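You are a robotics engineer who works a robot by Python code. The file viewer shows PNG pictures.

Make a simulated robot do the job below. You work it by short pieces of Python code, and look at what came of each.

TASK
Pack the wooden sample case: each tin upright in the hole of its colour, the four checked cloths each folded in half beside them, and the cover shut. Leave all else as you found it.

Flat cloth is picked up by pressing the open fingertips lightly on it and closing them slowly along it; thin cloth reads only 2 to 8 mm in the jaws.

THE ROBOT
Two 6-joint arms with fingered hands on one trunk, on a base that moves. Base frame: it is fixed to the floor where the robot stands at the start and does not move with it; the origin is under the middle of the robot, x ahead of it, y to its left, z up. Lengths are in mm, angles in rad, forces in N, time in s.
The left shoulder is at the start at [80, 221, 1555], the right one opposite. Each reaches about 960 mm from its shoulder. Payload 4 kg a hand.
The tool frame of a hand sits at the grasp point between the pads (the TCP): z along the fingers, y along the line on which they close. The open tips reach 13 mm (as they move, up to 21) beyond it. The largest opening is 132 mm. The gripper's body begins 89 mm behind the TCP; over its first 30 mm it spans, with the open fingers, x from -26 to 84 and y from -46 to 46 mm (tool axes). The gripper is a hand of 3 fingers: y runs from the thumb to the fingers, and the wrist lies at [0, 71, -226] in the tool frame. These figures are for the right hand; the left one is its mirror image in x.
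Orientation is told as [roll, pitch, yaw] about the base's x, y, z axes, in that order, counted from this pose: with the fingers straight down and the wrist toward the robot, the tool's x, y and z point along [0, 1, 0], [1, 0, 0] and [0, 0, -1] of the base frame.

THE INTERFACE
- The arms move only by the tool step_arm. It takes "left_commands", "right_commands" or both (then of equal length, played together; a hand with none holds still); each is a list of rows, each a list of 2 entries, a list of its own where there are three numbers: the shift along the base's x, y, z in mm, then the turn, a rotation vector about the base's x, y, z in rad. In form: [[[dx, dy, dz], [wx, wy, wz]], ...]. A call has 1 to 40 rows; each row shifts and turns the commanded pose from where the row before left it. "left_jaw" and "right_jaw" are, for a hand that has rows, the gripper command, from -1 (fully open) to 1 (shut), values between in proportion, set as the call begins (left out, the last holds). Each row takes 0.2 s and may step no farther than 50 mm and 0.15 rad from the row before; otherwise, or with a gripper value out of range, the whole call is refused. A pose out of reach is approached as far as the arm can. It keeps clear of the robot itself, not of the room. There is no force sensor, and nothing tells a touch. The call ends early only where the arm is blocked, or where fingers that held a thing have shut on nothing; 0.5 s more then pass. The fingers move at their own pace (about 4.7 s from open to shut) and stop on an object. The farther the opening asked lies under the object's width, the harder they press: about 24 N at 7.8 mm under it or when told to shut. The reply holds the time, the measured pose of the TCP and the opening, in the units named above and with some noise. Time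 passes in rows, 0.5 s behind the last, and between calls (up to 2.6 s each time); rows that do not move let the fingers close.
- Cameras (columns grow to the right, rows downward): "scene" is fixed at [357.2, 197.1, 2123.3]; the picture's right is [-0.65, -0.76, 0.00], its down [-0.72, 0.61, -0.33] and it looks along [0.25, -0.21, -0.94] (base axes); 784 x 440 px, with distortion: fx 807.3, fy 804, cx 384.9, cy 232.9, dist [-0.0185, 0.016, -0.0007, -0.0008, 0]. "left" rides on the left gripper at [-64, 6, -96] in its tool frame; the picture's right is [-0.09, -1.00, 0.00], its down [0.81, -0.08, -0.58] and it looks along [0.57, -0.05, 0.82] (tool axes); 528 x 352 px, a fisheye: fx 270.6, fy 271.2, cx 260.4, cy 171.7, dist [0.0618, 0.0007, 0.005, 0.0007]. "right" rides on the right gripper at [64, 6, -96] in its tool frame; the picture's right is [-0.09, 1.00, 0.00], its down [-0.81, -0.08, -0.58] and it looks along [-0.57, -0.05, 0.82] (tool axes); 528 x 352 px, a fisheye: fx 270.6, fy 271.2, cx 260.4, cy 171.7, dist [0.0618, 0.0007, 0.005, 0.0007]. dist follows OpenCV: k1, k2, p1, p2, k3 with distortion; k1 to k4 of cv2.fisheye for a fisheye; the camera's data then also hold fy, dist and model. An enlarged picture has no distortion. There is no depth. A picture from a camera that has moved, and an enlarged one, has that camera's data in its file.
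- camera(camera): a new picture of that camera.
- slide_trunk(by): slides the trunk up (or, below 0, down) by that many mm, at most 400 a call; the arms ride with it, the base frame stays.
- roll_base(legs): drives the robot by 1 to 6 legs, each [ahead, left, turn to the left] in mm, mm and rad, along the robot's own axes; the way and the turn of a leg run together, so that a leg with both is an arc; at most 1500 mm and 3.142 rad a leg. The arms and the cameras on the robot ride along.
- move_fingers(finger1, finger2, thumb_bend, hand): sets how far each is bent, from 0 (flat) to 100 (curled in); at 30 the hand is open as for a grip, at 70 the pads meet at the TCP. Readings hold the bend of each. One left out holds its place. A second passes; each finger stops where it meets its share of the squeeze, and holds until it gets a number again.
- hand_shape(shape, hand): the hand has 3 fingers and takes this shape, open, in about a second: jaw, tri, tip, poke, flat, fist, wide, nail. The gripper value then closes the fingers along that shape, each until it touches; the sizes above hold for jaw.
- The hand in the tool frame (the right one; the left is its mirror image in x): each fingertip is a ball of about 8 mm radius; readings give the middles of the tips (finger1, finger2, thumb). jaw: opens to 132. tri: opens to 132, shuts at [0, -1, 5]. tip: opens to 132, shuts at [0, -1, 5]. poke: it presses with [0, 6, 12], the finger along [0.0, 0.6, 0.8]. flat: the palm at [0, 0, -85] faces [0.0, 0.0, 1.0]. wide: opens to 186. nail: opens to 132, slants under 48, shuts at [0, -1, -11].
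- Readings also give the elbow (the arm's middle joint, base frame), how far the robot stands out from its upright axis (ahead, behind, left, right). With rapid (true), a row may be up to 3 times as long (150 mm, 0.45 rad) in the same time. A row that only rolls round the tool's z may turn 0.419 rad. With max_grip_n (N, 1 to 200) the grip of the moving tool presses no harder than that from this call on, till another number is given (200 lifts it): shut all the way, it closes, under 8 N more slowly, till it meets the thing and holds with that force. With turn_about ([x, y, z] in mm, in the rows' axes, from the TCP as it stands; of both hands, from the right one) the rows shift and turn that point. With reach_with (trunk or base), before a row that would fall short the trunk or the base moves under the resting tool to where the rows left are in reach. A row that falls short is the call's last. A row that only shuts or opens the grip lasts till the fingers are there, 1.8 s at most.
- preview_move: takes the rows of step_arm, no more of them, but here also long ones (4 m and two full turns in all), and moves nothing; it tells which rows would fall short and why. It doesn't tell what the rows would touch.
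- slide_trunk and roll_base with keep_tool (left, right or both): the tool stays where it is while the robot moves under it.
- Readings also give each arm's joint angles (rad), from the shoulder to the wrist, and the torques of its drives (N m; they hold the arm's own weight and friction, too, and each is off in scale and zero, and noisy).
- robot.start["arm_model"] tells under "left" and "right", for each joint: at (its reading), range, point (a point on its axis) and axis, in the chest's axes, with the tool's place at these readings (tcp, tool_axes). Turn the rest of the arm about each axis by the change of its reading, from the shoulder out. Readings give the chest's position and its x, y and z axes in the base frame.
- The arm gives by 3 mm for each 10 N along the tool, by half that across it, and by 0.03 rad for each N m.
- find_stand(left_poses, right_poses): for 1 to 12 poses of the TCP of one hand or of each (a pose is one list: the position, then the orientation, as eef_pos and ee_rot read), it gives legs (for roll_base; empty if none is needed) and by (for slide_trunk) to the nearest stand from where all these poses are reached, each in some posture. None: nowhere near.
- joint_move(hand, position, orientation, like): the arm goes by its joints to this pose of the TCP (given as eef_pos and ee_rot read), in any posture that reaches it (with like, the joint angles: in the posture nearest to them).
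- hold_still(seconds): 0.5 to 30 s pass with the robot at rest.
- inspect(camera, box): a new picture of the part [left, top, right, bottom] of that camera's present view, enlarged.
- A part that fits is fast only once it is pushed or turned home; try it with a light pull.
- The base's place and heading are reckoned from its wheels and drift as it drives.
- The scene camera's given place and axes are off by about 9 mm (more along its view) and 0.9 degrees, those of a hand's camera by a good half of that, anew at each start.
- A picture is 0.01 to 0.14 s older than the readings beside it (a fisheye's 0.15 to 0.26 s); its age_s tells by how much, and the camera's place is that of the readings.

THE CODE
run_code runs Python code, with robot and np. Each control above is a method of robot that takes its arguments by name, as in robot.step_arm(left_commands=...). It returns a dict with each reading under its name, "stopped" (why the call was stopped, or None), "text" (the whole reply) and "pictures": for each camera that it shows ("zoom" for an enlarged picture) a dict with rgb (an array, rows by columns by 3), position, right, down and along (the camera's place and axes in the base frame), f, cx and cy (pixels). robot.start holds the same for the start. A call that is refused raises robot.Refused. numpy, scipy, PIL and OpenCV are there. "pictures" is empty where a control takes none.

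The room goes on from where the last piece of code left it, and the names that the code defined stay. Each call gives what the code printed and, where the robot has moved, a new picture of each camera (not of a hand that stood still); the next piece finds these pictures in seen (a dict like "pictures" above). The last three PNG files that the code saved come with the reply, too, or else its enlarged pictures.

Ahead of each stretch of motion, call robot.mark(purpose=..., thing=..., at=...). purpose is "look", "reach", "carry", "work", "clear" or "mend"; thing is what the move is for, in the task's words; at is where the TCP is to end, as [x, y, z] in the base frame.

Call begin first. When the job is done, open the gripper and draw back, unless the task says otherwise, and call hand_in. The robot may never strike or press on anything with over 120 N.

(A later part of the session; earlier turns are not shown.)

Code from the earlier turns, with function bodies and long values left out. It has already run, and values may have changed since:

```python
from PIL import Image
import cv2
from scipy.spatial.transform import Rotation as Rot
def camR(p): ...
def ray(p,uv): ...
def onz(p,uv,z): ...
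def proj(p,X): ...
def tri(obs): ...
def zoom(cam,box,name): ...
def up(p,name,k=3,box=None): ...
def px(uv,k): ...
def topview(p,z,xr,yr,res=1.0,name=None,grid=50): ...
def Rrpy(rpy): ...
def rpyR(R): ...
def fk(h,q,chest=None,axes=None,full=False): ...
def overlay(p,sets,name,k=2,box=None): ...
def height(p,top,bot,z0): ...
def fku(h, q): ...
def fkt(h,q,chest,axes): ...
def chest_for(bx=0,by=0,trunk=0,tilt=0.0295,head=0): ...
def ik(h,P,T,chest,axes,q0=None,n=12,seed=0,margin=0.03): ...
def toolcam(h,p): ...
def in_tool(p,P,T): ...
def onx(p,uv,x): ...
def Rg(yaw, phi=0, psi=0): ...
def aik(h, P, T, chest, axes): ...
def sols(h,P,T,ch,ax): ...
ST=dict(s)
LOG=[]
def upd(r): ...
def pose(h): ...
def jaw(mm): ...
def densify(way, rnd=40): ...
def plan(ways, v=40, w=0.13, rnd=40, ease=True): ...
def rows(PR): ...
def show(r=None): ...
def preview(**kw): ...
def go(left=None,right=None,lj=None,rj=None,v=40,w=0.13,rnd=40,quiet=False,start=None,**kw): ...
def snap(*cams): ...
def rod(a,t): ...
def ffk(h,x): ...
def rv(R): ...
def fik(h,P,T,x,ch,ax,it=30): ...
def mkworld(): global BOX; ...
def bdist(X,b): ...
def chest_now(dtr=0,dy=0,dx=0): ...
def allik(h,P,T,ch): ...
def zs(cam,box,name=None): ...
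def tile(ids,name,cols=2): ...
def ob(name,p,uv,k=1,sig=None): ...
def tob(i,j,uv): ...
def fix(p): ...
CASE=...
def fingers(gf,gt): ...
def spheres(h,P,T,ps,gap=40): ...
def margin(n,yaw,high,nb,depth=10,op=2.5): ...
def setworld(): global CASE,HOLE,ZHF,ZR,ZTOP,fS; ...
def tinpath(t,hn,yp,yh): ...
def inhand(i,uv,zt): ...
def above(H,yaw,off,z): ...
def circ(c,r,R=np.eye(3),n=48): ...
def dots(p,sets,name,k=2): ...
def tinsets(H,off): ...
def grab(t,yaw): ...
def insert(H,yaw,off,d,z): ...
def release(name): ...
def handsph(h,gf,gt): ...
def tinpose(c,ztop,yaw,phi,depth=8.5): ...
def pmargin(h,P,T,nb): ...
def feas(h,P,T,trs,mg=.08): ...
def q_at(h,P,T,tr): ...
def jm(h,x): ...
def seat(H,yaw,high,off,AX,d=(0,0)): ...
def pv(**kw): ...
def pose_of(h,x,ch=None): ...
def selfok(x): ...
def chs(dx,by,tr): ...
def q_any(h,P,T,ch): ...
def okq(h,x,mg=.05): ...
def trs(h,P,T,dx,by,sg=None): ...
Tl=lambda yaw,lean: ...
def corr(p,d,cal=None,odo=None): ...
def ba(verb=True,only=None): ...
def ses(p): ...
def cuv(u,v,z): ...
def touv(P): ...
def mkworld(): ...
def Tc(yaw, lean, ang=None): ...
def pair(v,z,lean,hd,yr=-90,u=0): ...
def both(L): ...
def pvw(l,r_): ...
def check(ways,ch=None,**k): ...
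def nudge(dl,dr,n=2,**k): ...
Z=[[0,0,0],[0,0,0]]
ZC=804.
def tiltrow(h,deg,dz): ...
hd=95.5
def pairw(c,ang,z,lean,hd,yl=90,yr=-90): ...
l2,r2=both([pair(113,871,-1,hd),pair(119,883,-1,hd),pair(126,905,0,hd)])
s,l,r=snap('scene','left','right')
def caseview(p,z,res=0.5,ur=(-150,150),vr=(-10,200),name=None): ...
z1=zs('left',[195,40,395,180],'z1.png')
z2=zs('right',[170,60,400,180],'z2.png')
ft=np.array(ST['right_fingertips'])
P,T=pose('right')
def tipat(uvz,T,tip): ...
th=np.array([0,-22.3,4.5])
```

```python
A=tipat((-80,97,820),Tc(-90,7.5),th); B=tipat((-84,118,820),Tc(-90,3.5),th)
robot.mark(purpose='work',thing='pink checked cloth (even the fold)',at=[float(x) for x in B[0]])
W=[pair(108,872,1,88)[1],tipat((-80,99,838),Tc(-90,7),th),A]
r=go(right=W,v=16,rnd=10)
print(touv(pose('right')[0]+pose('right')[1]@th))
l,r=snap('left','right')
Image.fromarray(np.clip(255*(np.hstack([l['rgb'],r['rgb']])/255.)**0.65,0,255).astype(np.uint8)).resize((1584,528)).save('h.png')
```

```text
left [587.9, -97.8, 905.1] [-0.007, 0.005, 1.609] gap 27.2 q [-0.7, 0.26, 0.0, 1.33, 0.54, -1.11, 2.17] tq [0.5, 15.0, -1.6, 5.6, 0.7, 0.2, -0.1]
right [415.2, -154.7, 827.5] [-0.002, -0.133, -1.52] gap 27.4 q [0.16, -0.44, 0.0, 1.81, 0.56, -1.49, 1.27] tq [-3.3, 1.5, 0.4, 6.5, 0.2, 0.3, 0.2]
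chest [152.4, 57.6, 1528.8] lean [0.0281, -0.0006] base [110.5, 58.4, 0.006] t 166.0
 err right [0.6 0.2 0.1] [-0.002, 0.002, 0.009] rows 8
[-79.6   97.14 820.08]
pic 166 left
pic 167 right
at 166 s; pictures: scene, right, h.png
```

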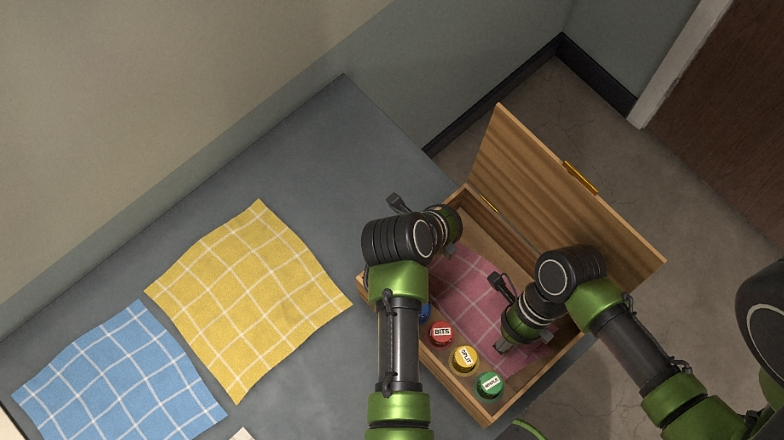

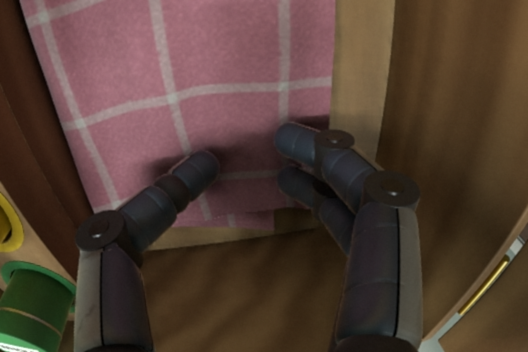

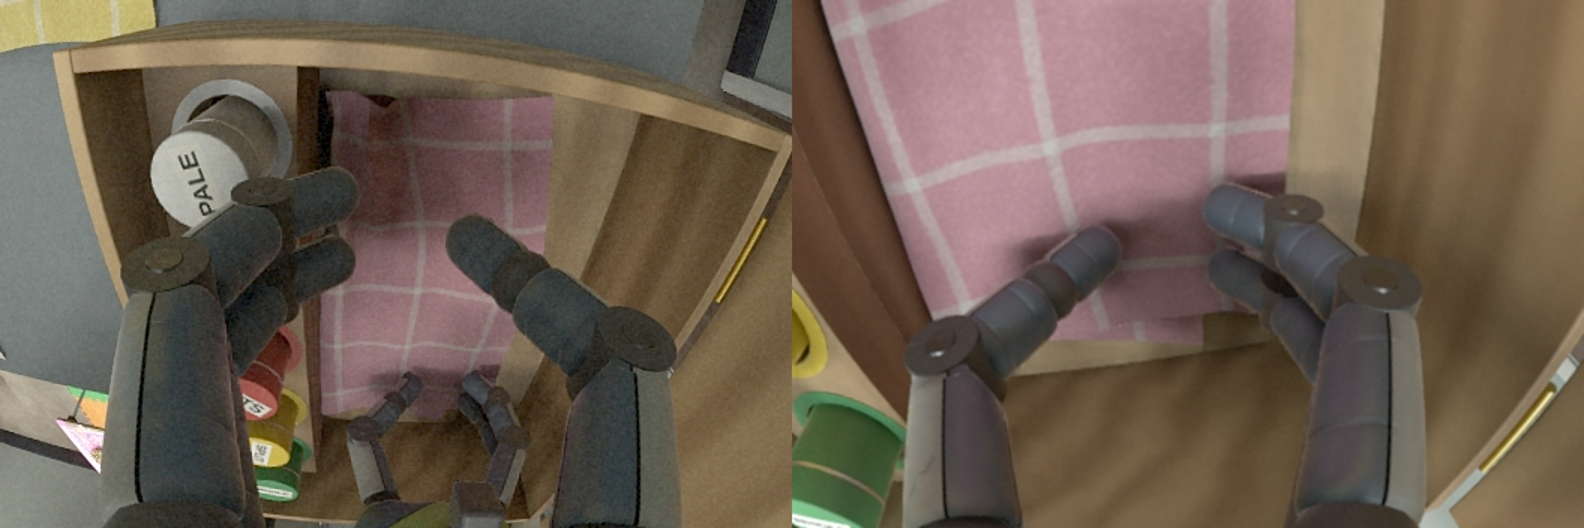

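```python
z=zs('right',[130,60,360,250],'z.png')
up(LOG[162],'a.png',3); up(LOG[167],'b.png',3)
```

```text
zoom 168 right [130, 60, 360, 250] (528, 528, 3) 559.8
at 166 s; pictures: z.png, a.png, b.png
```

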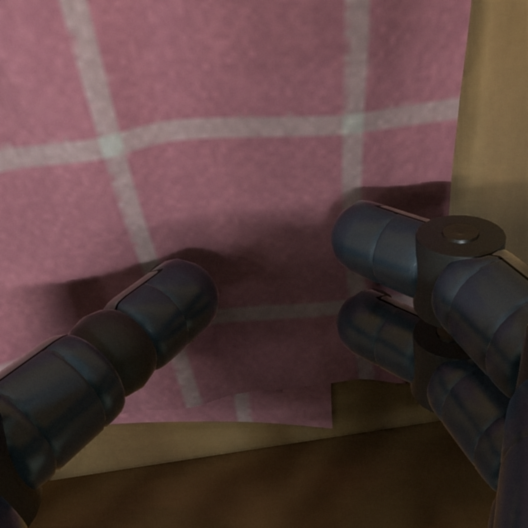

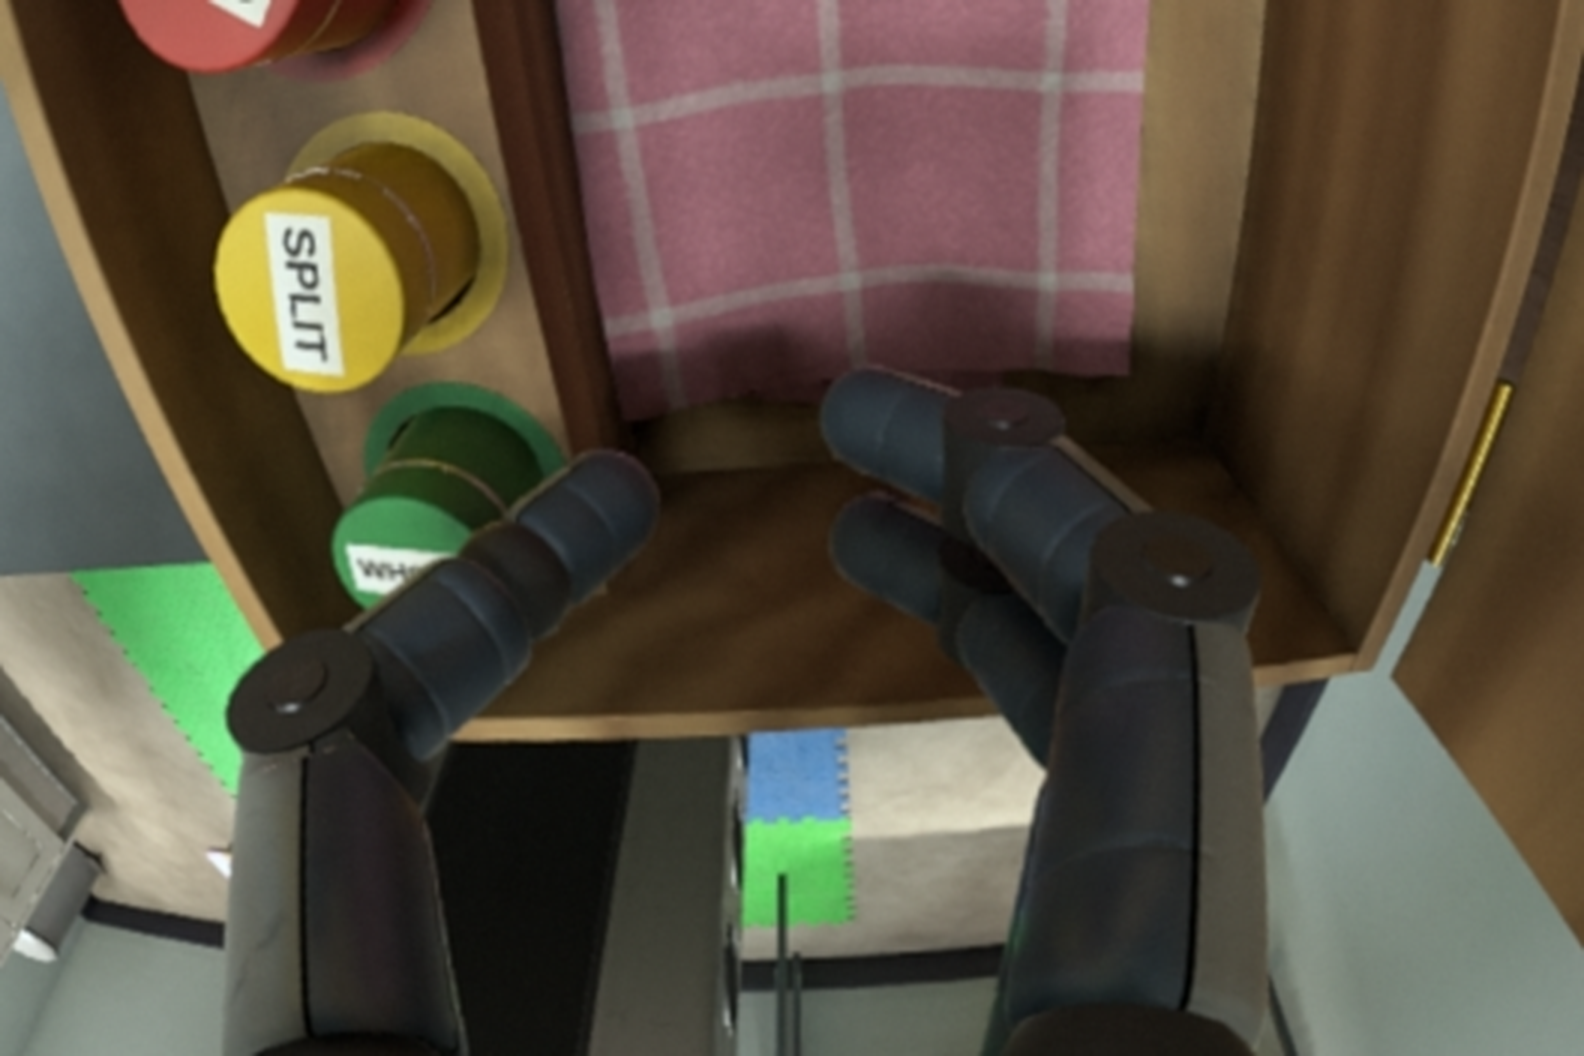

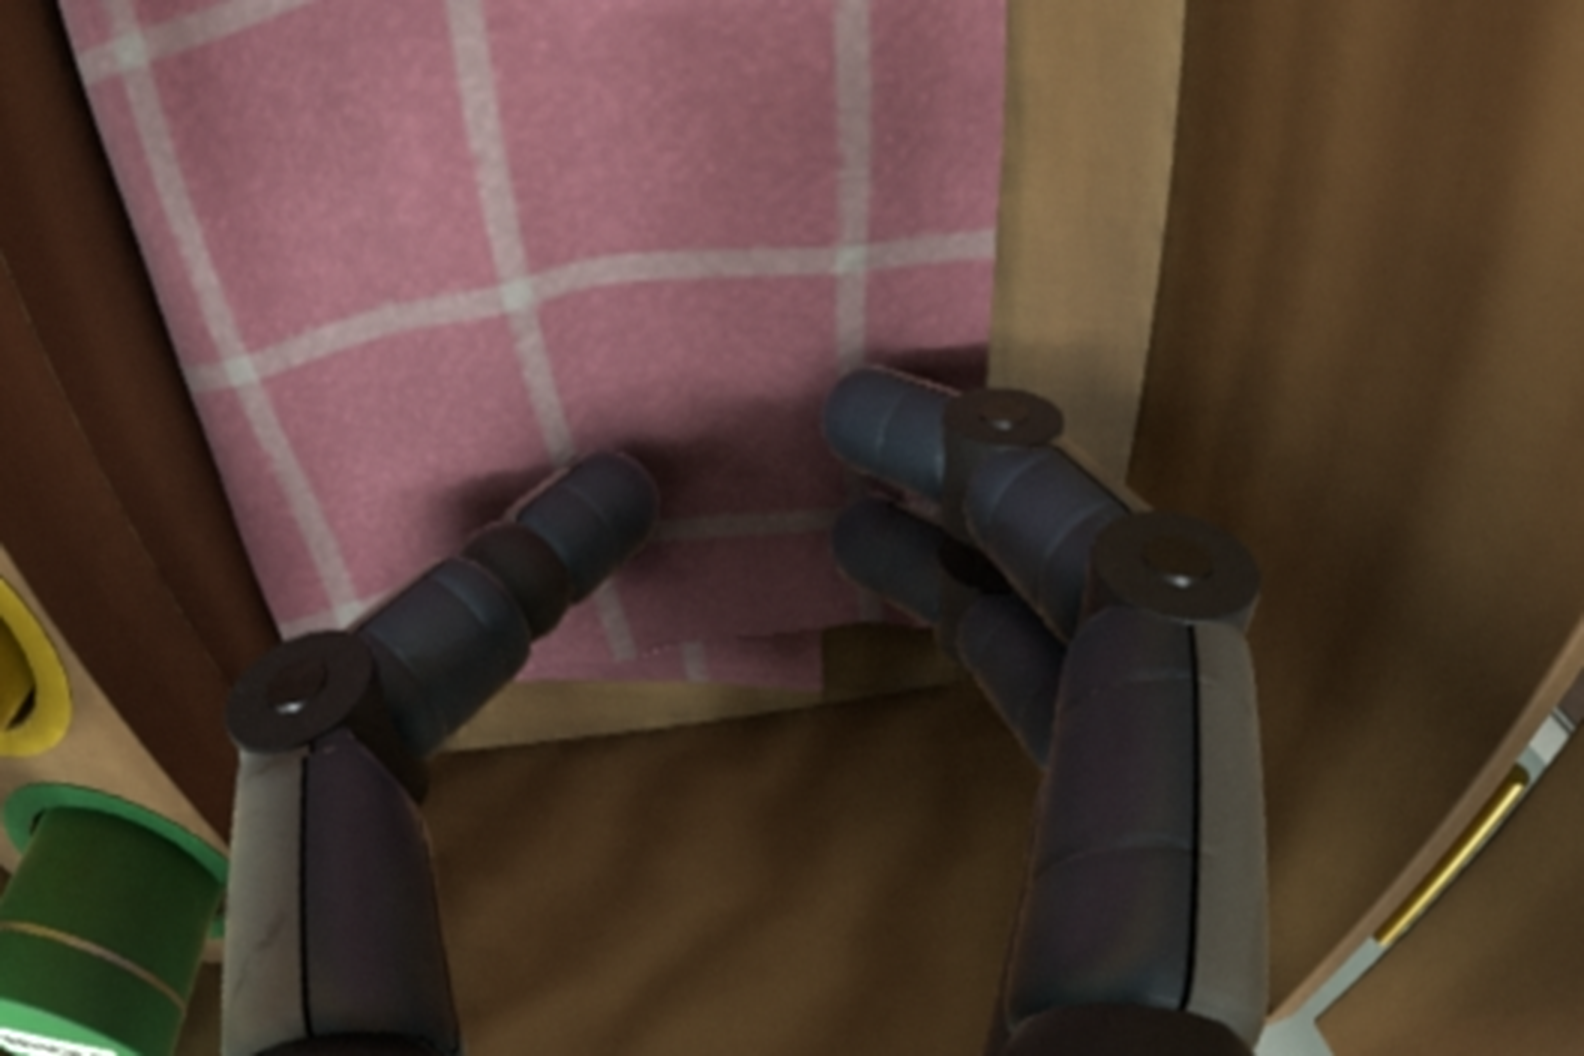

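```python
a,b=fix(LOG[162]),fix(LOG[167])
for ua,ub in [((1051,80),(851,259)),((833,83),(517,296)),((623,117),(241,370)),((1142,81),(994,243)),((662,320),(345,615))]:
    X,e=tri([(a,px(ua,3)),(b,px(ub,3))]); print(touv(X).round(1),e)
for z in (810,812): print(touv(onz(b,px((822,690),3),z)).round(1), touv(onz(b,px((450,751),3),z)).round(1), touv(onz(b,px((1140,400),3),z)).round(1))
```

```text
[-42.6  56.3 817.5] [0.1, 0.1]
[-41.9 105.5 816.5] [0.0, 0.0]
[-44.9 153.2 816.4] [0.3, 0.3]
[-42.7  33.  814.6] [0.1, 0.1]
[-93.8 151.4 820.1] [0.5, 0.5]
[-139.8   63.8  810. ] [-145.   150.6  810. ] [-76.2  -0.3 810. ]
[-137.6   64.1  812. ] [-142.7  149.4  812. ] [-75.1   1.  812. ]
at 166 s; pictures: none, as the robot has not moved
```

```python
A=tipat((-80,97,817.3),Tc(-90,7.5),th); B=tipat((-88,118,817.3),Tc(-90,3.5),th)
check({'right':[A,B]},gap=27)
r=go(right=[A,B],v=5,rnd=1)
print(touv(pose('right')[0]+pose('right')[1]@th))
l,r=snap('left','right')
Image.fromarray(np.clip(255*(np.hstack([l['rgb'],r['rgb']])/255.)**0.65,0,255).astype(np.uint8)).resize((1584,528)).save('h.png')
Image.fromarray(np.hstack([caseview(LOG[i],814) for i in (-2,-1)])).save('t.png')
```

```text
right n 1 ikerr 0.0 margin(j,row) (0.53, 5, 1) step 0.07 end [0.15, -0.46, 1.8, 0.63, -1.47, 1.26] {'wallN': (34, 39, 1), 'wallR': (21, 39, 0), 'lid': (8, 11, 0), 'table': (6, 48, 1), 'rack': (0, 58, 1), 'tins': (10, 58, 1)}
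left [587.9, -97.9, 905.0] [-0.007, 0.005, 1.609] gap 27.2 q [-0.7, 0.26, 0.0, 1.33, 0.54, -1.11, 2.17] tq [0.4, 15.6, -1.1, 5.7, 0.7, 0.3, -0.0]
right [406.5, -135.5, 825.5] [0.002, -0.061, -1.536] gap 26.1 q [0.16, -0.46, 0.0, 1.81, 0.63, -1.48, 1.27] tq [-1.5, -0.5, 0.1, 4.5, 0.1, 0.0, 0.1]
chest [151.9, 57.6, 1528.8] lean [0.0278, -0.0007] base [110.5, 58.4, 0.006] t 168.0
 err right [ 0.7 -0.8  2.3] [0.0, -0.002, -0.007] rows 6
[-87.14 117.17 819.65]
pic 169 left
pic 170 right
at 168 s; pictures: scene, right, h.png, t.png
```

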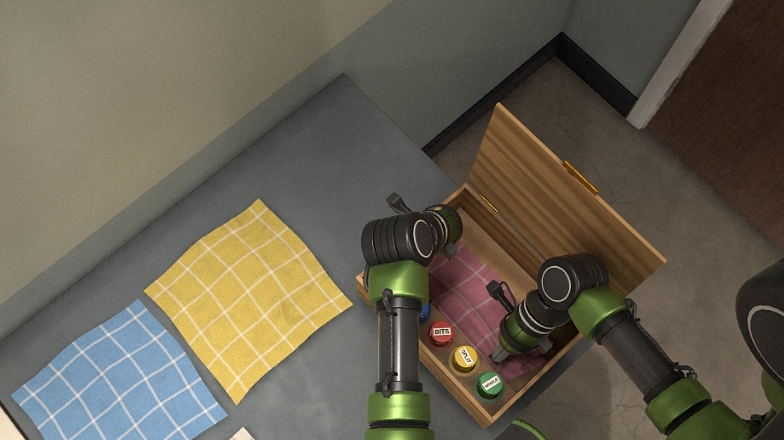

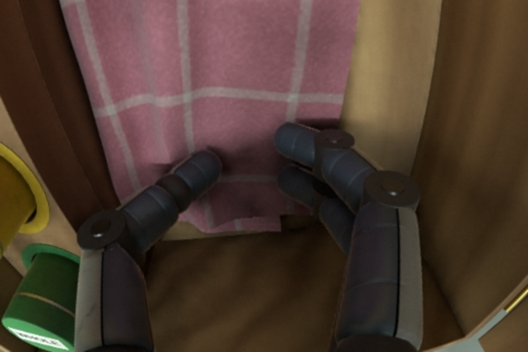

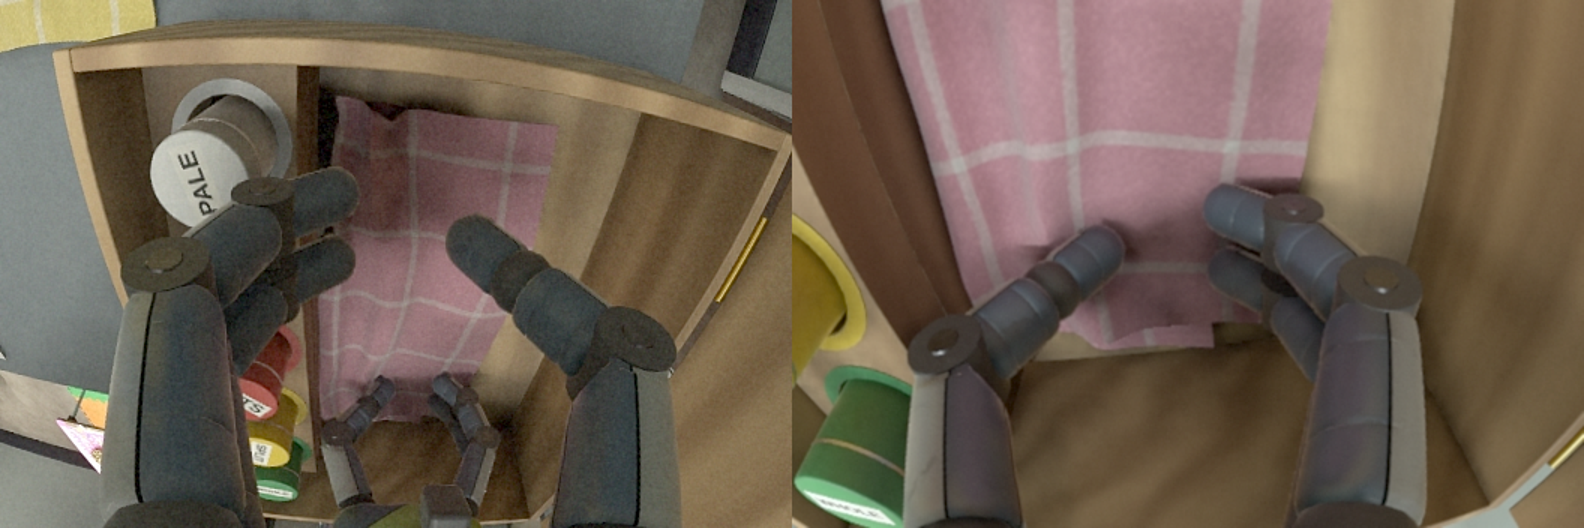

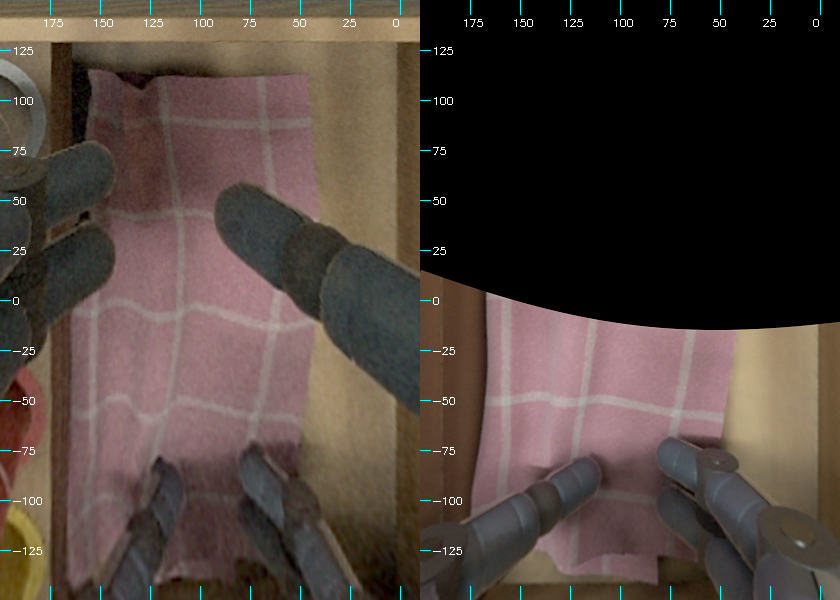

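```python
B2=tipat((-86,94,818),Tc(-90,8.5),th); C2=tipat((-86,98,842),Tc(-90,7.5),th)
W=[pair(106,875,2,90)[1],pair(122,905,1,hd)[1]]
check({'right':[B,B2,C2]+W},gap=27)
r=go(right=[B2],v=6,rnd=1,start={'right':B},quiet=True)
robot.mark(purpose='clear',thing='pink checked cloth',at=[float(x) for x in W[-1][0]])
r=go(right=[C2]+W,v=16,rnd=6,start={'right':B2})
l,r=snap('left','right')
Image.fromarray(np.clip(255*(np.hstack([l['rgb'],r['rgb']])/255.)**0.65,0,255).astype(np.uint8)).resize((1584,528)).save('h.png')
z2=zs('right',[170,60,400,180])
Image.fromarray(np.hstack([caseview(LOG[i],814) for i in (-3,-2,-1)])).save('t.png')
```

```text
right n 5 ikerr 0.0 margin(j,row) (0.41, 5, 5) step 0.08 end [0.07, -0.54, 2.08, 0.68, -1.59, 1.44] {'wallN': (30, 21, 5), 'wallR': (23, 39, 2), 'lid': (11, 11, 1), 'table': (6, 48, 0), 'rack': (0, 58, 0), 'tins': (10, 58, 0)}
left [588.0, -97.8, 905.2] [-0.007, 0.005, 1.609] gap 27.2 q [-0.7, 0.26, 0.0, 1.33, 0.54, -1.11, 2.17] tq [0.6, 15.4, -1.8, 5.7, 0.6, 0.2, -0.1]
right [397.2, -109.8, 904.7] [-0.002, -0.023, -1.538] gap 25.4 q [0.07, -0.55, 0.0, 2.08, 0.67, -1.59, 1.45] tq [-2.8, 0.2, 0.4, 7.2, 0.4, 0.3, 0.2]
chest [152.2, 57.6, 1528.8] lean [0.0279, -0.0007] base [110.5, 58.4, 0.006] t 171.7
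 err right [ 0.  -0.8 -0.3] [-0.006, 0.002, -0.009] rows 8
pic 171 left
pic 172 right
zoom 173 right [170, 60, 400, 180] (528, 528, 3) 556.9
at 172 s; pictures: scene, right, h.png, t.png
```

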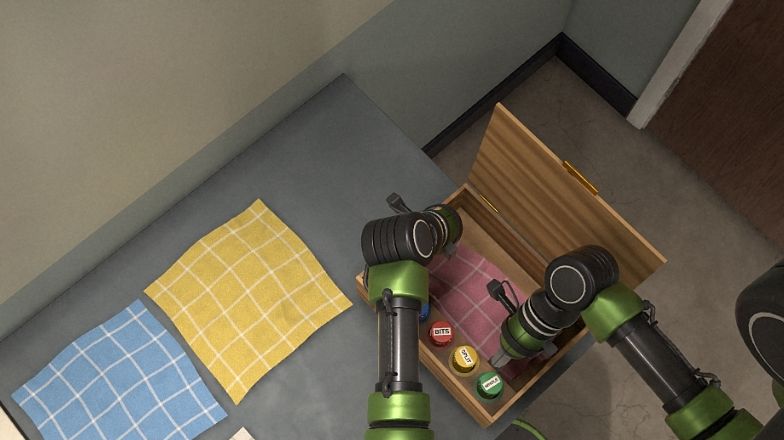

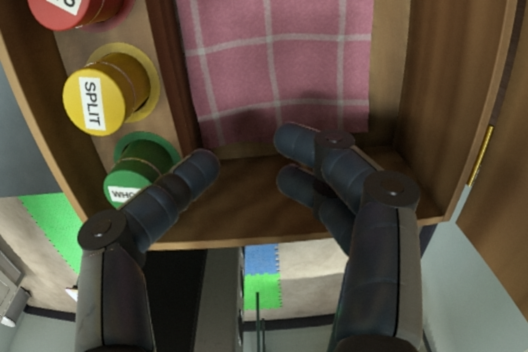

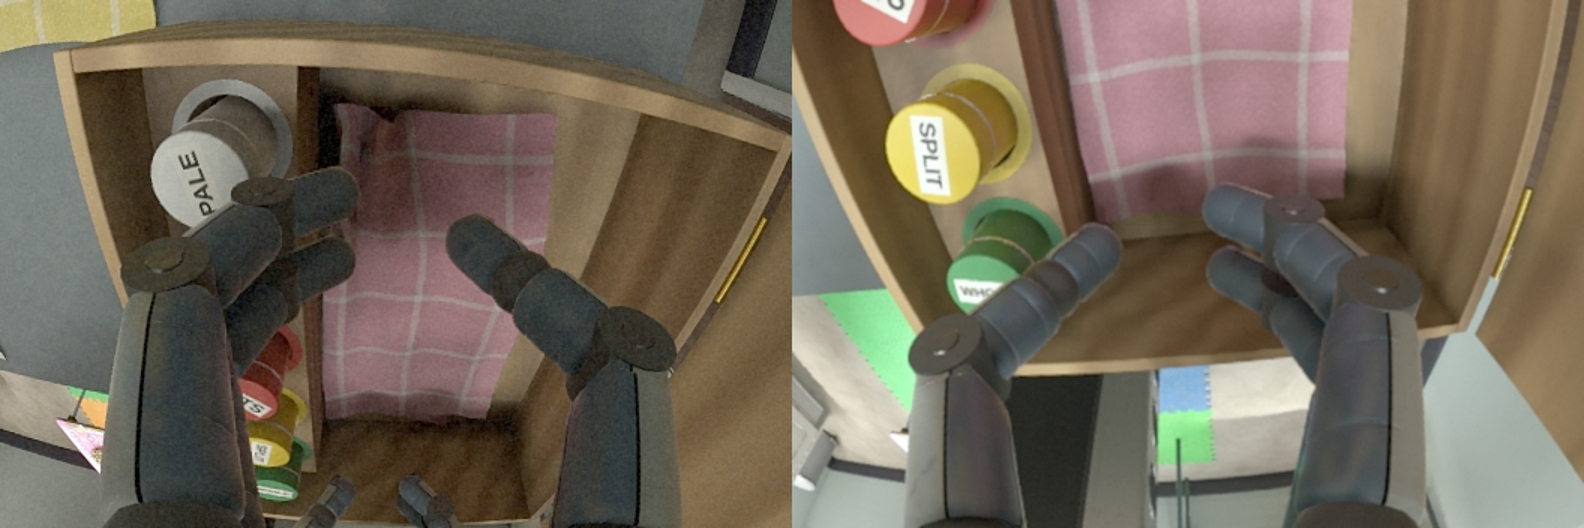

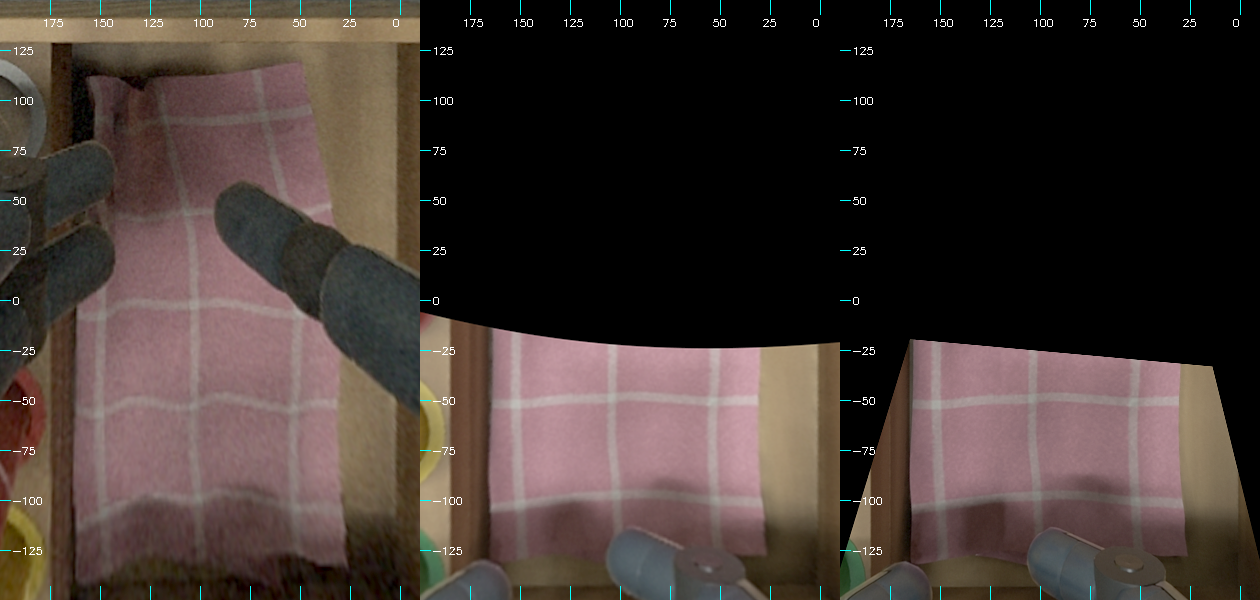

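```python
z=zs('scene',[125,185,375,415],'z.png')
im=topview(fix(z),ZC,(600,920),(0,320),res=0.4,name='t.png',grid=50)
print(ST['stands out'],ST['trunk travel left (down, up)'])
print(BOX.keys())
```

```text
zoom 174 scene [125, 185, 375, 415] (443, 784, 3) 1546.7
[570.0, 290.0, 320.0, 300.0] [-777.0, 63.0]
dict_keys(['wallN', 'wallF', 'wallL', 'wallR', 'lid', 'table', 'room', 'rack', 'tins'])
at 172 s; pictures: z.png, t.png
```

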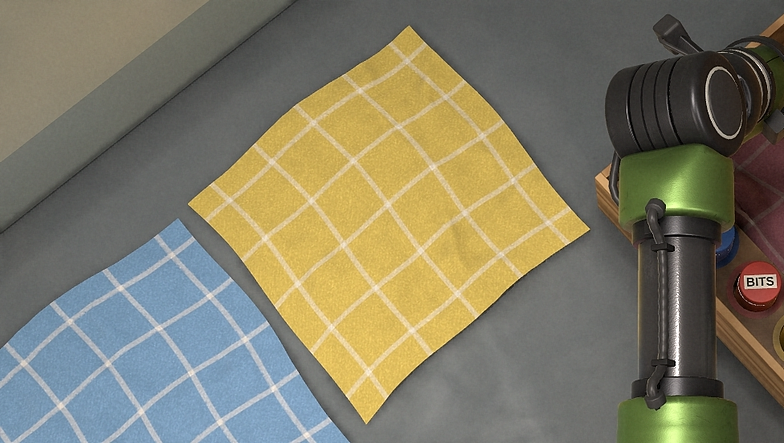

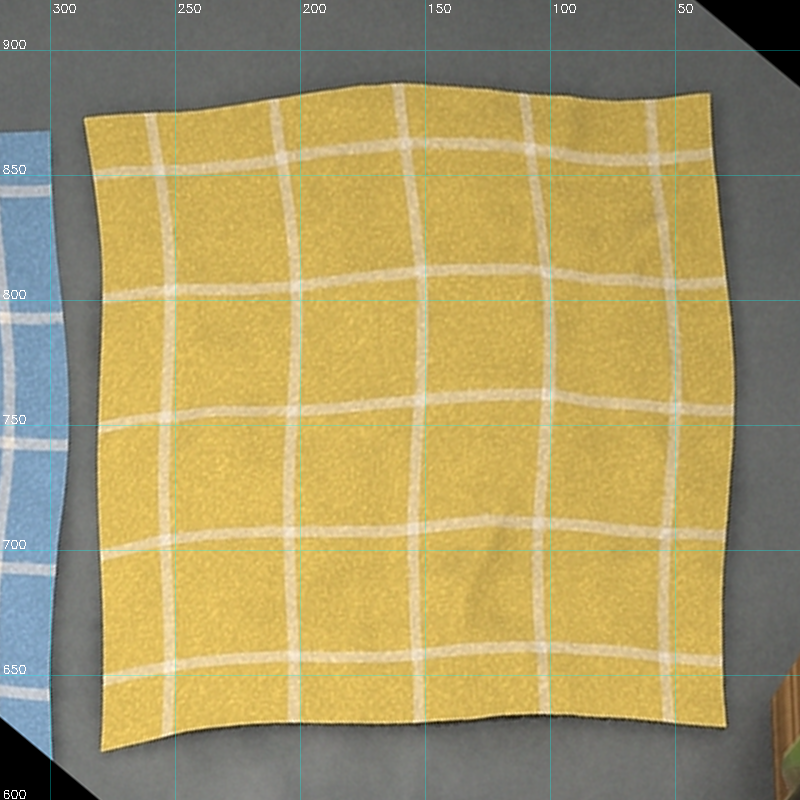

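```python
YL=np.array([856,153.5]); YR=np.array([661,149.5]); yang=np.degrees(np.arctan2(*(YL-YR)[::-1])); yc=(YL+YR)/2; yhd=np.linalg.norm(YL-YR)/2
print(yang,yc,yhd)
for dtr in (-150,-180,-210):
    print('dtr',dtr); ch=chest_now(dtr)
    l_,r_=both([pairw(yc,yang,860,0,yhd),pairw(yc,yang,809,0,yhd)])
    x0={'left':q_any('left',l_[0][0],l_[0][1],ch),'right':q_any('right',r_[0][0],r_[0][1],ch)} if False else None
    check({'left':l_,'right':r_},ch=ch,gap=54)
```

```text
1.1751332372393646 [758.5 151.5] 97.52051066314203
dtr -150
left n 3 ikerr 0.1 margin(j,row) (0.41, 3, 3) step 0.15 end [-0.09, 0.89, 0.44, 0.72, -1.3, 1.48] {'table': (-7, 18, 3), 'room': (17, 16, 0)}
right n 3 ikerr 0.0 margin(j,row) (0.55, 5, 1) step 0.07 end [-0.5, 0.34, 1.37, 0.61, -1.37, 2.02] {'table': (-7, 18, 3)}
arm-arm 56 at row 0
dtr -180
left n 3 ikerr 0.0 margin(j,row) (0.49, 5, 1) step 0.11 end [-0.09, 0.83, 0.66, 0.7, -1.41, 1.58] {'table': (-7, 18, 3), 'room': (17, 16, 0)}
right n 3 ikerr 0.0 margin(j,row) (0.48, 5, 1) step 0.06 end [-0.5, 0.35, 1.45, 0.6, -1.44, 2.07] {'wallN': (29, 4, 3), 'table': (-7, 18, 3), 'tins': (34, 4, 3)}
arm-arm 44 at row 0
dtr -210
left n 3 ikerr 0.0 margin(j,row) (0.42, 5, 1) step 0.08 end [-0.09, 0.8, 0.79, 0.69, -1.5, 1.65] {'table': (-7, 18, 3), 'room': (17, 16, 0)}
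right n 3 ikerr 0.0 margin(j,row) (0.42, 5, 1) step 0.06 end [-0.5, 0.36, 1.52, 0.6, -1.5, 2.11] {'wallN': (2, 4, 3), 'wallL': (31, 4, 1), 'table': (-7, 18, 3), 'rack': (38, 4, 3), 'tins': (7, 4, 3)}
arm-arm 35 at row 0
at 172 s; pictures: none, as the robot has not moved
```

```python
dtr=-160; off=-np.array(ST['chest axes'])[2]*dtr
def pinchpose(c,ang,z,hd,pl,pr,yl=90,yr=-90):
    (a,Ta),(b,Tb)=pairw(c,ang,z,0,hd,yl,yr)
    return (a,Ta@Rot.from_euler('x',np.radians(pl)).as_matrix()),(b,Tb@Rot.from_euler('x',np.radians(pr)).as_matrix())
H=pinchpose(yc,yang,838,yhd,-0.2,-0.2)
l_=[(pose('left')[0]+[0,4,55],pose('left')[1]),(H[0][0]+off,H[0][1])]
r_=[(pose('right')[0]+[0,8,55],pose('right')[1]),(H[1][0]+off,H[1][1])]
check({'left':[pose('left')]+l_,'right':[pose('right')]+r_},gap=30)
check({'left':[H[0],(H[0][0]-[0,0,29],H[0][1])],'right':[H[1],(H[1][0]-[0,0,29],H[1][1])]},ch=chest_now(dtr),gap=54)
pvw(l_,r_)
```

```text
left n 12 ikerr 0.1 margin(j,row) (0.52, 5, 9) step 0.17 end [-0.09, 0.81, 0.71, 0.69, -1.44, 1.6] {'wallF': (30, 21, 0), 'room': (13, 16, 12), 'rack': (33, 18, 0), 'tins': (13, 24, 0)}
right n 12 ikerr 0.1 margin(j,row) (0.34, 3, 2) step 0.13 end [-0.5, 0.35, 1.47, 0.59, -1.46, 2.09] {'wallN': (30, 21, 0), 'lid': (36, 11, 0), 'rack': (34, 48, 0), 'tins': (15, 52, 0)}
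arm-arm 58 at row 11
left n 1 ikerr 0.0 margin(j,row) (0.5, 3, 1) step 0.18 end [-0.09, 0.86, 0.53, 0.71, -1.34, 1.52] {'table': (-7, 48, 1), 'room': (17, 16, 0)}
right n 1 ikerr 0.1 margin(j,row) (0.62, 5, 1) step 0.08 end [-0.5, 0.34, 1.4, 0.6, -1.39, 2.04] {'table': (-7, 48, 1)}
arm-arm 61 at row 0
at 172 s; pictures: scene
```

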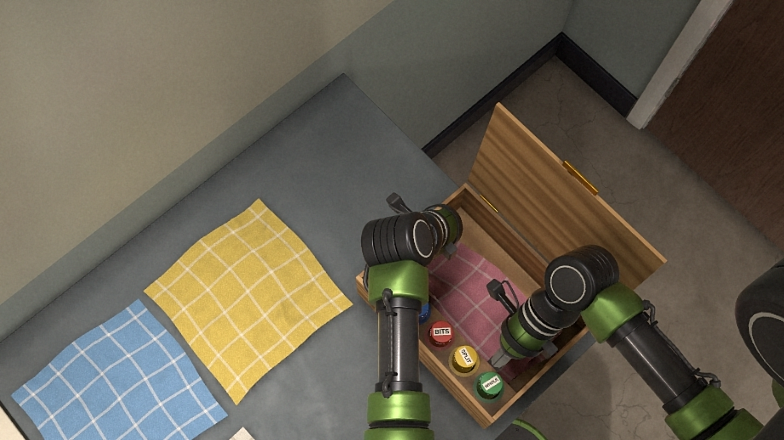

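```python
YL=np.array([849,153.]); YR=np.array([662,149.5]); yang=np.degrees(np.arctan2(*(YL-YR)[::-1])); yc=(YL+YR)/2; yhd=np.linalg.norm(YL-YR)/2
H=pinchpose(yc,yang,838,yhd,-0.2,-0.2)
l_=[(pose('left')[0]+[0,4,55],pose('left')[1]),(H[0][0]+off,H[0][1])]
r_=[(pose('right')[0]+[0,8,55],pose('right')[1]),(H[1][0]+off,H[1][1])]
robot.mark(purpose='reach',thing='yellow checked cloth',at=[float(YL[0]),float(YL[1]),812.])
r=go(left=l_,right=r_,lj=54,rj=54,v=34,rnd=45)
s,l,r=snap('scene','left','right')
Image.fromarray(np.hstack([l['rgb'],r['rgb']])).resize((1584,528)).save('h.png')
z=zs('scene',[400,180,600,420],'z.png')
caseview(z,814,name='t.png')
```

```text
left [841.0, 145.3, 992.5] [0.024, -0.01, 1.59] gap 54.0 q [-0.11, 0.74, 0.0, 0.83, 0.68, -1.49, 1.67] tq [1.0, 22.4, -1.5, 5.6, 0.8, -0.1, -0.0]
right [663.5, 149.2, 992.8] [-0.009, -0.007, -1.55] gap 52.6 q [-0.5, 0.34, 0.0, 1.48, 0.6, -1.46, 2.09] tq [-3.2, 18.0, -0.3, 8.2, 0.1, 0.7, 0.1]
chest [155.5, 59.4, 1528.7] lean [0.0301, 0.0005] base [110.5, 58.4, 0.006] t 175.1
 err left [-12.5  -7.6  -5.4] [0.006, 0.024, 0.001] rows 14
 err right [-3.  -0.2 -5.1] [-0.004, 0.009, 0.002] rows 14
pic 175 scene
pic 176 left
pic 177 right
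zoom 178 scene [400, 180, 600, 420] (443, 784, 3) 1481.6
at 175 s; pictures: scene, right, left, h.png, z.png, t.png
```

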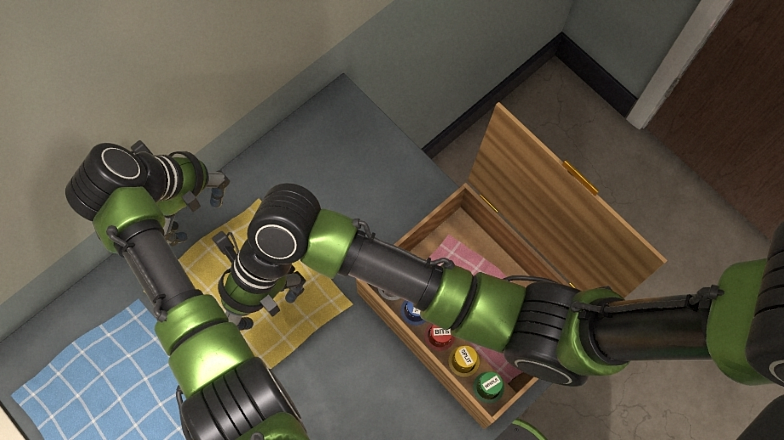

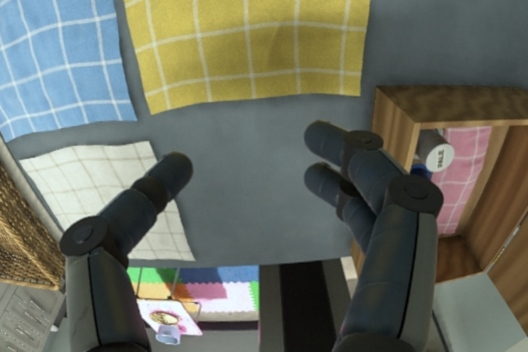

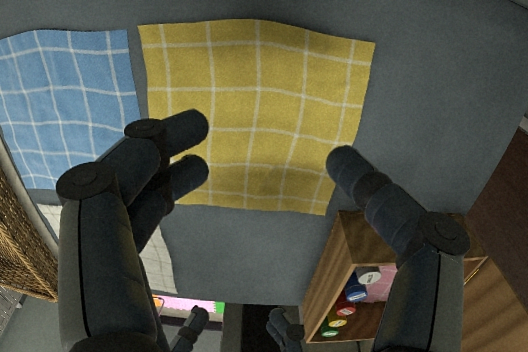

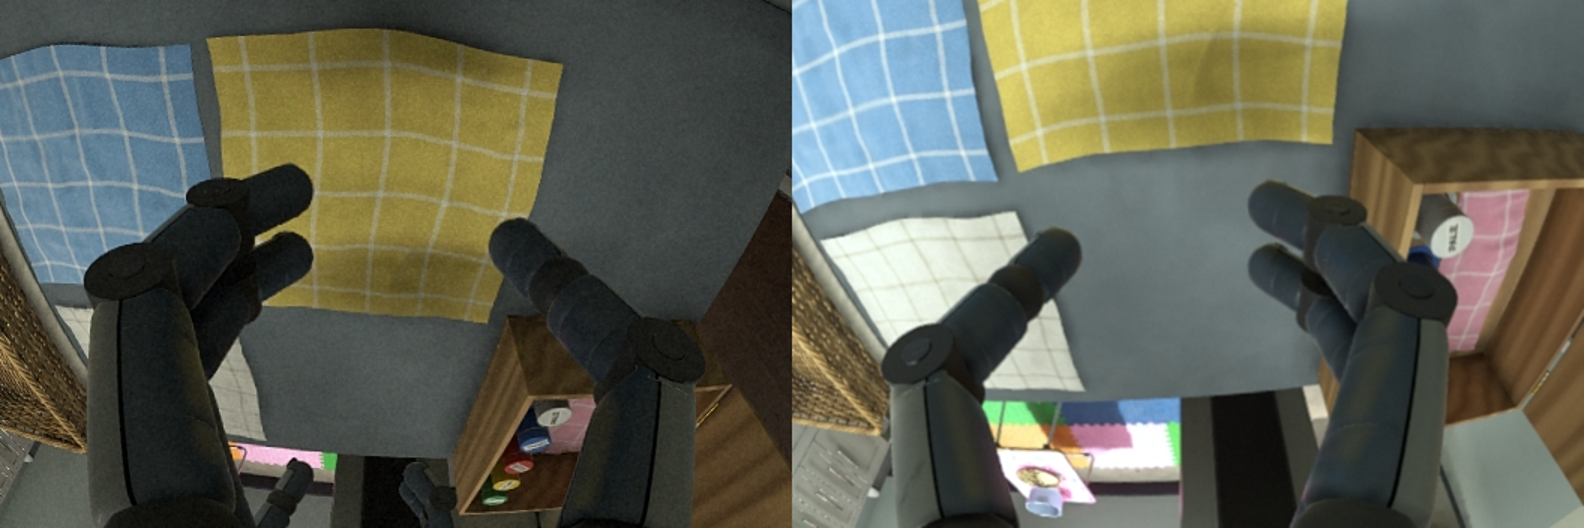

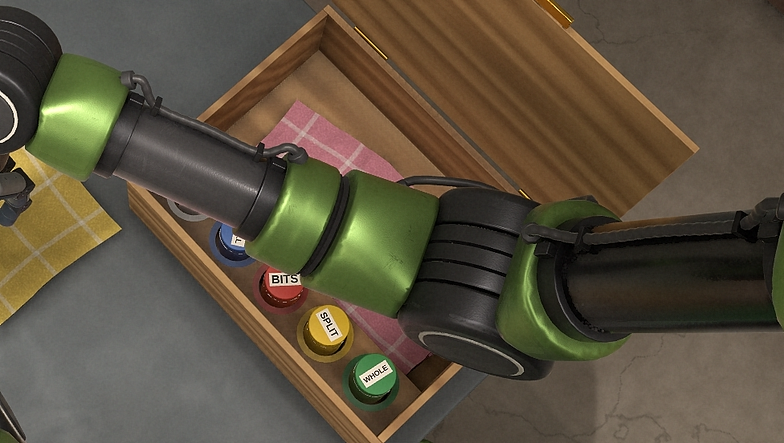

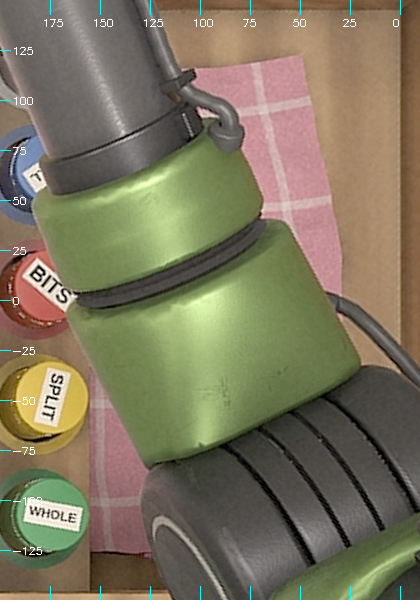

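```python
print(ST['text'][:900])
r=upd(robot.hold_still(seconds=0.5)); show()
z=zs('scene',[40,110,280,330],'z.png')
```

```text
t: 0.0
left_eef_pos: [618.1, 232.9, 933.1]
left_ee_rot: [-0.002, 0.077, -0.004]
left_finger_gap: 132.0
left_shape: jaw
left_bend: [30.0, 30.0, 30.0]
left_fingertips: [[-11.7, 74.8, 5.5], [12.0, 73.8, 5.9], [-0.2, -75.3, 4.1]]
left_joint angles: [0.023, 0.702, 0.0, 0.609, -0.017, -2.056, -0.03]
left_joint torques: [1.36, 20.56, -1.53, 4.59, 0.29, -17.08, -0.12]
left_elbow: [351.0, 227.0, 1293.0]
right_eef_pos: [528.9, -385.1, 893.2]
right_ee_rot: [0.04, 0.094, 0.016]
right_finger_gap: 132.0
right_shape: jaw
right_bend: [30.0, 30.0, 30.0]
right_fingertips: [[12.1, 74.6, 5.0], [-11.5, 73.9, 4.5], [0.3, -74.5, 3.7]]
right_joint angles: [0.323, 0.497, 0.0, 0.833, -0.232, -2.061, -0.382]
right_joint torques: [-2.04, 18.99, -0.05, 6.78, -0.27, -24.8, 0.12]
right_elbow: [282.0, -288.0, 1244.0]
trunk travel left (down, up): [-808.0, 32.0]
robot x, y, heading: [4.4, -0.7, -0.0]
stands out: [760.0,
left [842.0, 145.4, 993.5] [0.024, -0.01, 1.59] gap 54.0 q [-0.11, 0.74, 0.0, 0.83, 0.68, -1.49, 1.67] tq [0.7, 22.6, -1.7, 6.1, 0.8, -0.1, -0.1]
right [664.2, 149.2, 993.1] [-0.007, -0.005, -1.55] gap 52.6 q [-0.5, 0.34, 0.0, 1.48, 0.6, -1.46, 2.08] tq [-2.6, 17.9, -0.1, 7.0, 0.2, 0.5, 0.1]
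chest [155.6, 59.4, 1528.7] lean [0.0301, 0.0005] base [110.5, 58.4, 0.006] t 175.6
zoom 179 scene [40, 110, 280, 330] (443, 784, 3) 1616.5
at 176 s; pictures: scene, z.png
```

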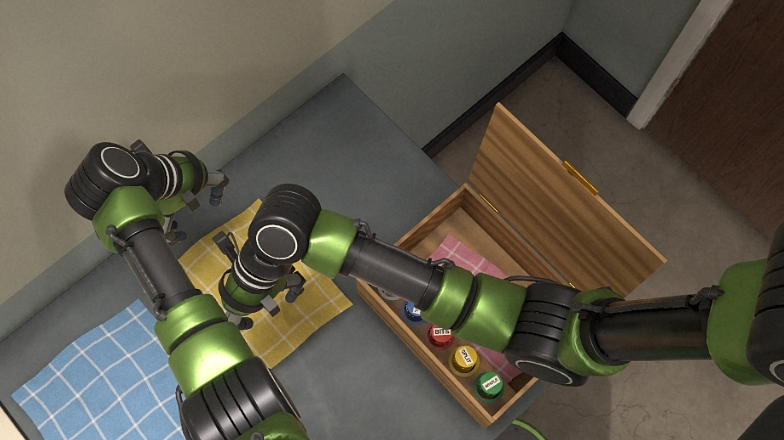

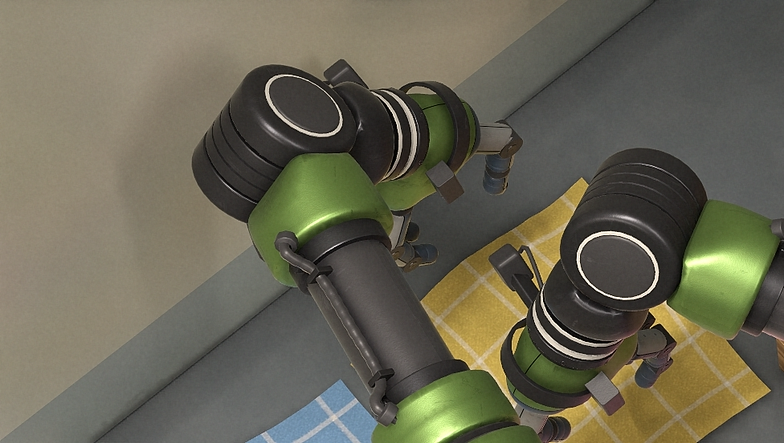

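```python
print(r['text'][:1500])
print(robot.preview_move(left_commands=[[[8,6,0],[0,-0.02,0]]])['text'])
print(LOG[176]['position'], pose('left')[0]+pose('left')[1]@[-64,6,-96])
```

```text
t: 175.6
left_eef_pos: [842.0, 145.4, 993.5]
left_ee_rot: [0.024, -0.01, 1.59]
left_finger_gap: 54.0
left_shape: jaw
left_bend: [54.0, 54.0, 53.0]
left_fingertips: [[-11.9, 35.3, 5.1], [12.5, 35.4, 5.0], [-0.1, -36.1, 3.5]]
left_joint angles: [-0.108, 0.742, 0.0, 0.831, 0.682, -1.487, 1.667]
left_joint torques: [0.72, 22.58, -1.7, 6.11, 0.78, -0.07, -0.13]
left_elbow: [469.0, 250.0, 1275.0]
right_eef_pos: [664.2, 149.2, 993.1]
right_ee_rot: [-0.007, -0.005, -1.55]
right_finger_gap: 52.6
right_shape: jaw
right_bend: [54.0, 54.0, 54.0]
right_fingertips: [[12.0, 35.5, 5.5], [-11.6, 34.5, 5.0], [0.0, -36.2, 4.2]]
right_joint angles: [-0.499, 0.34, 0.0, 1.477, 0.595, -1.457, 2.084]
right_joint torques: [-2.65, 17.92, -0.11, 6.98, 0.18, 0.54, 0.09]
right_elbow: [331.0, -85.0, 1185.0]
trunk travel left (down, up): [-777.0, 63.0]
robot x, y, heading: [110.5, 58.4, 0.006]
stands out: [820.0, 290.0, 300.0, 320.0]
chest position: [155.6, 59.4, 1528.7]
chest axes: [[0.9995, 0.0021, -0.0301], [-0.0021, 1.0, -0.0005], [0.0301, 0.0005, 0.9995]]
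every row is in reach
left fingertips at the last pose, as now bent (base frame): [[862.0, 185.0, 992.0], [838.0, 185.0, 992.0], [851.0, 114.0, 993.0]]
[ 906.7  151.2 1086.3] [ 908.18  151.73 1087.99]
at 176 s; pictures: scene
```

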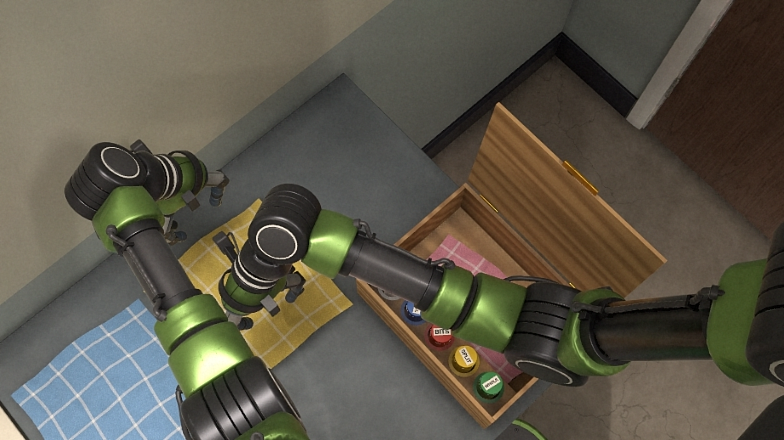

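```python
r=upd(robot.slide_trunk(by=-155)); show(r)
s,l,r=snap('scene','left','right')
Image.fromarray(np.hstack([l['rgb'],r['rgb']])).resize((1584,528)).save('h.png')
Image.fromarray(np.hstack([topview(fix(l),ZC,(600,920),(0,320),res=0.5),topview(fix(r),ZC,(600,920),(0,320),res=0.5)])).save('t.png')
```

```text
left [840.4, 145.0, 837.9] [0.019, -0.009, 1.586] gap 54.0 q [-0.11, 0.75, 0.0, 0.81, 0.69, -1.48, 1.65] tq [0.8, 23.4, -1.5, 5.4, 0.9, 0.0, -0.2]
right [665.9, 149.6, 842.9] [0.002, 0.0, -1.55] gap 52.6 q [-0.49, 0.35, 0.0, 1.47, 0.6, -1.46, 2.08] tq [-2.8, 17.8, 0.9, 7.4, 0.2, 0.7, 0.1]
chest [150.5, 59.2, 1373.3] lean [0.0299, 0.0005] base [110.5, 58.4, 0.006] t 178.3
pic 180 scene
pic 181 left
pic 182 right
at 178 s; pictures: scene, right, left, h.png, t.png
```

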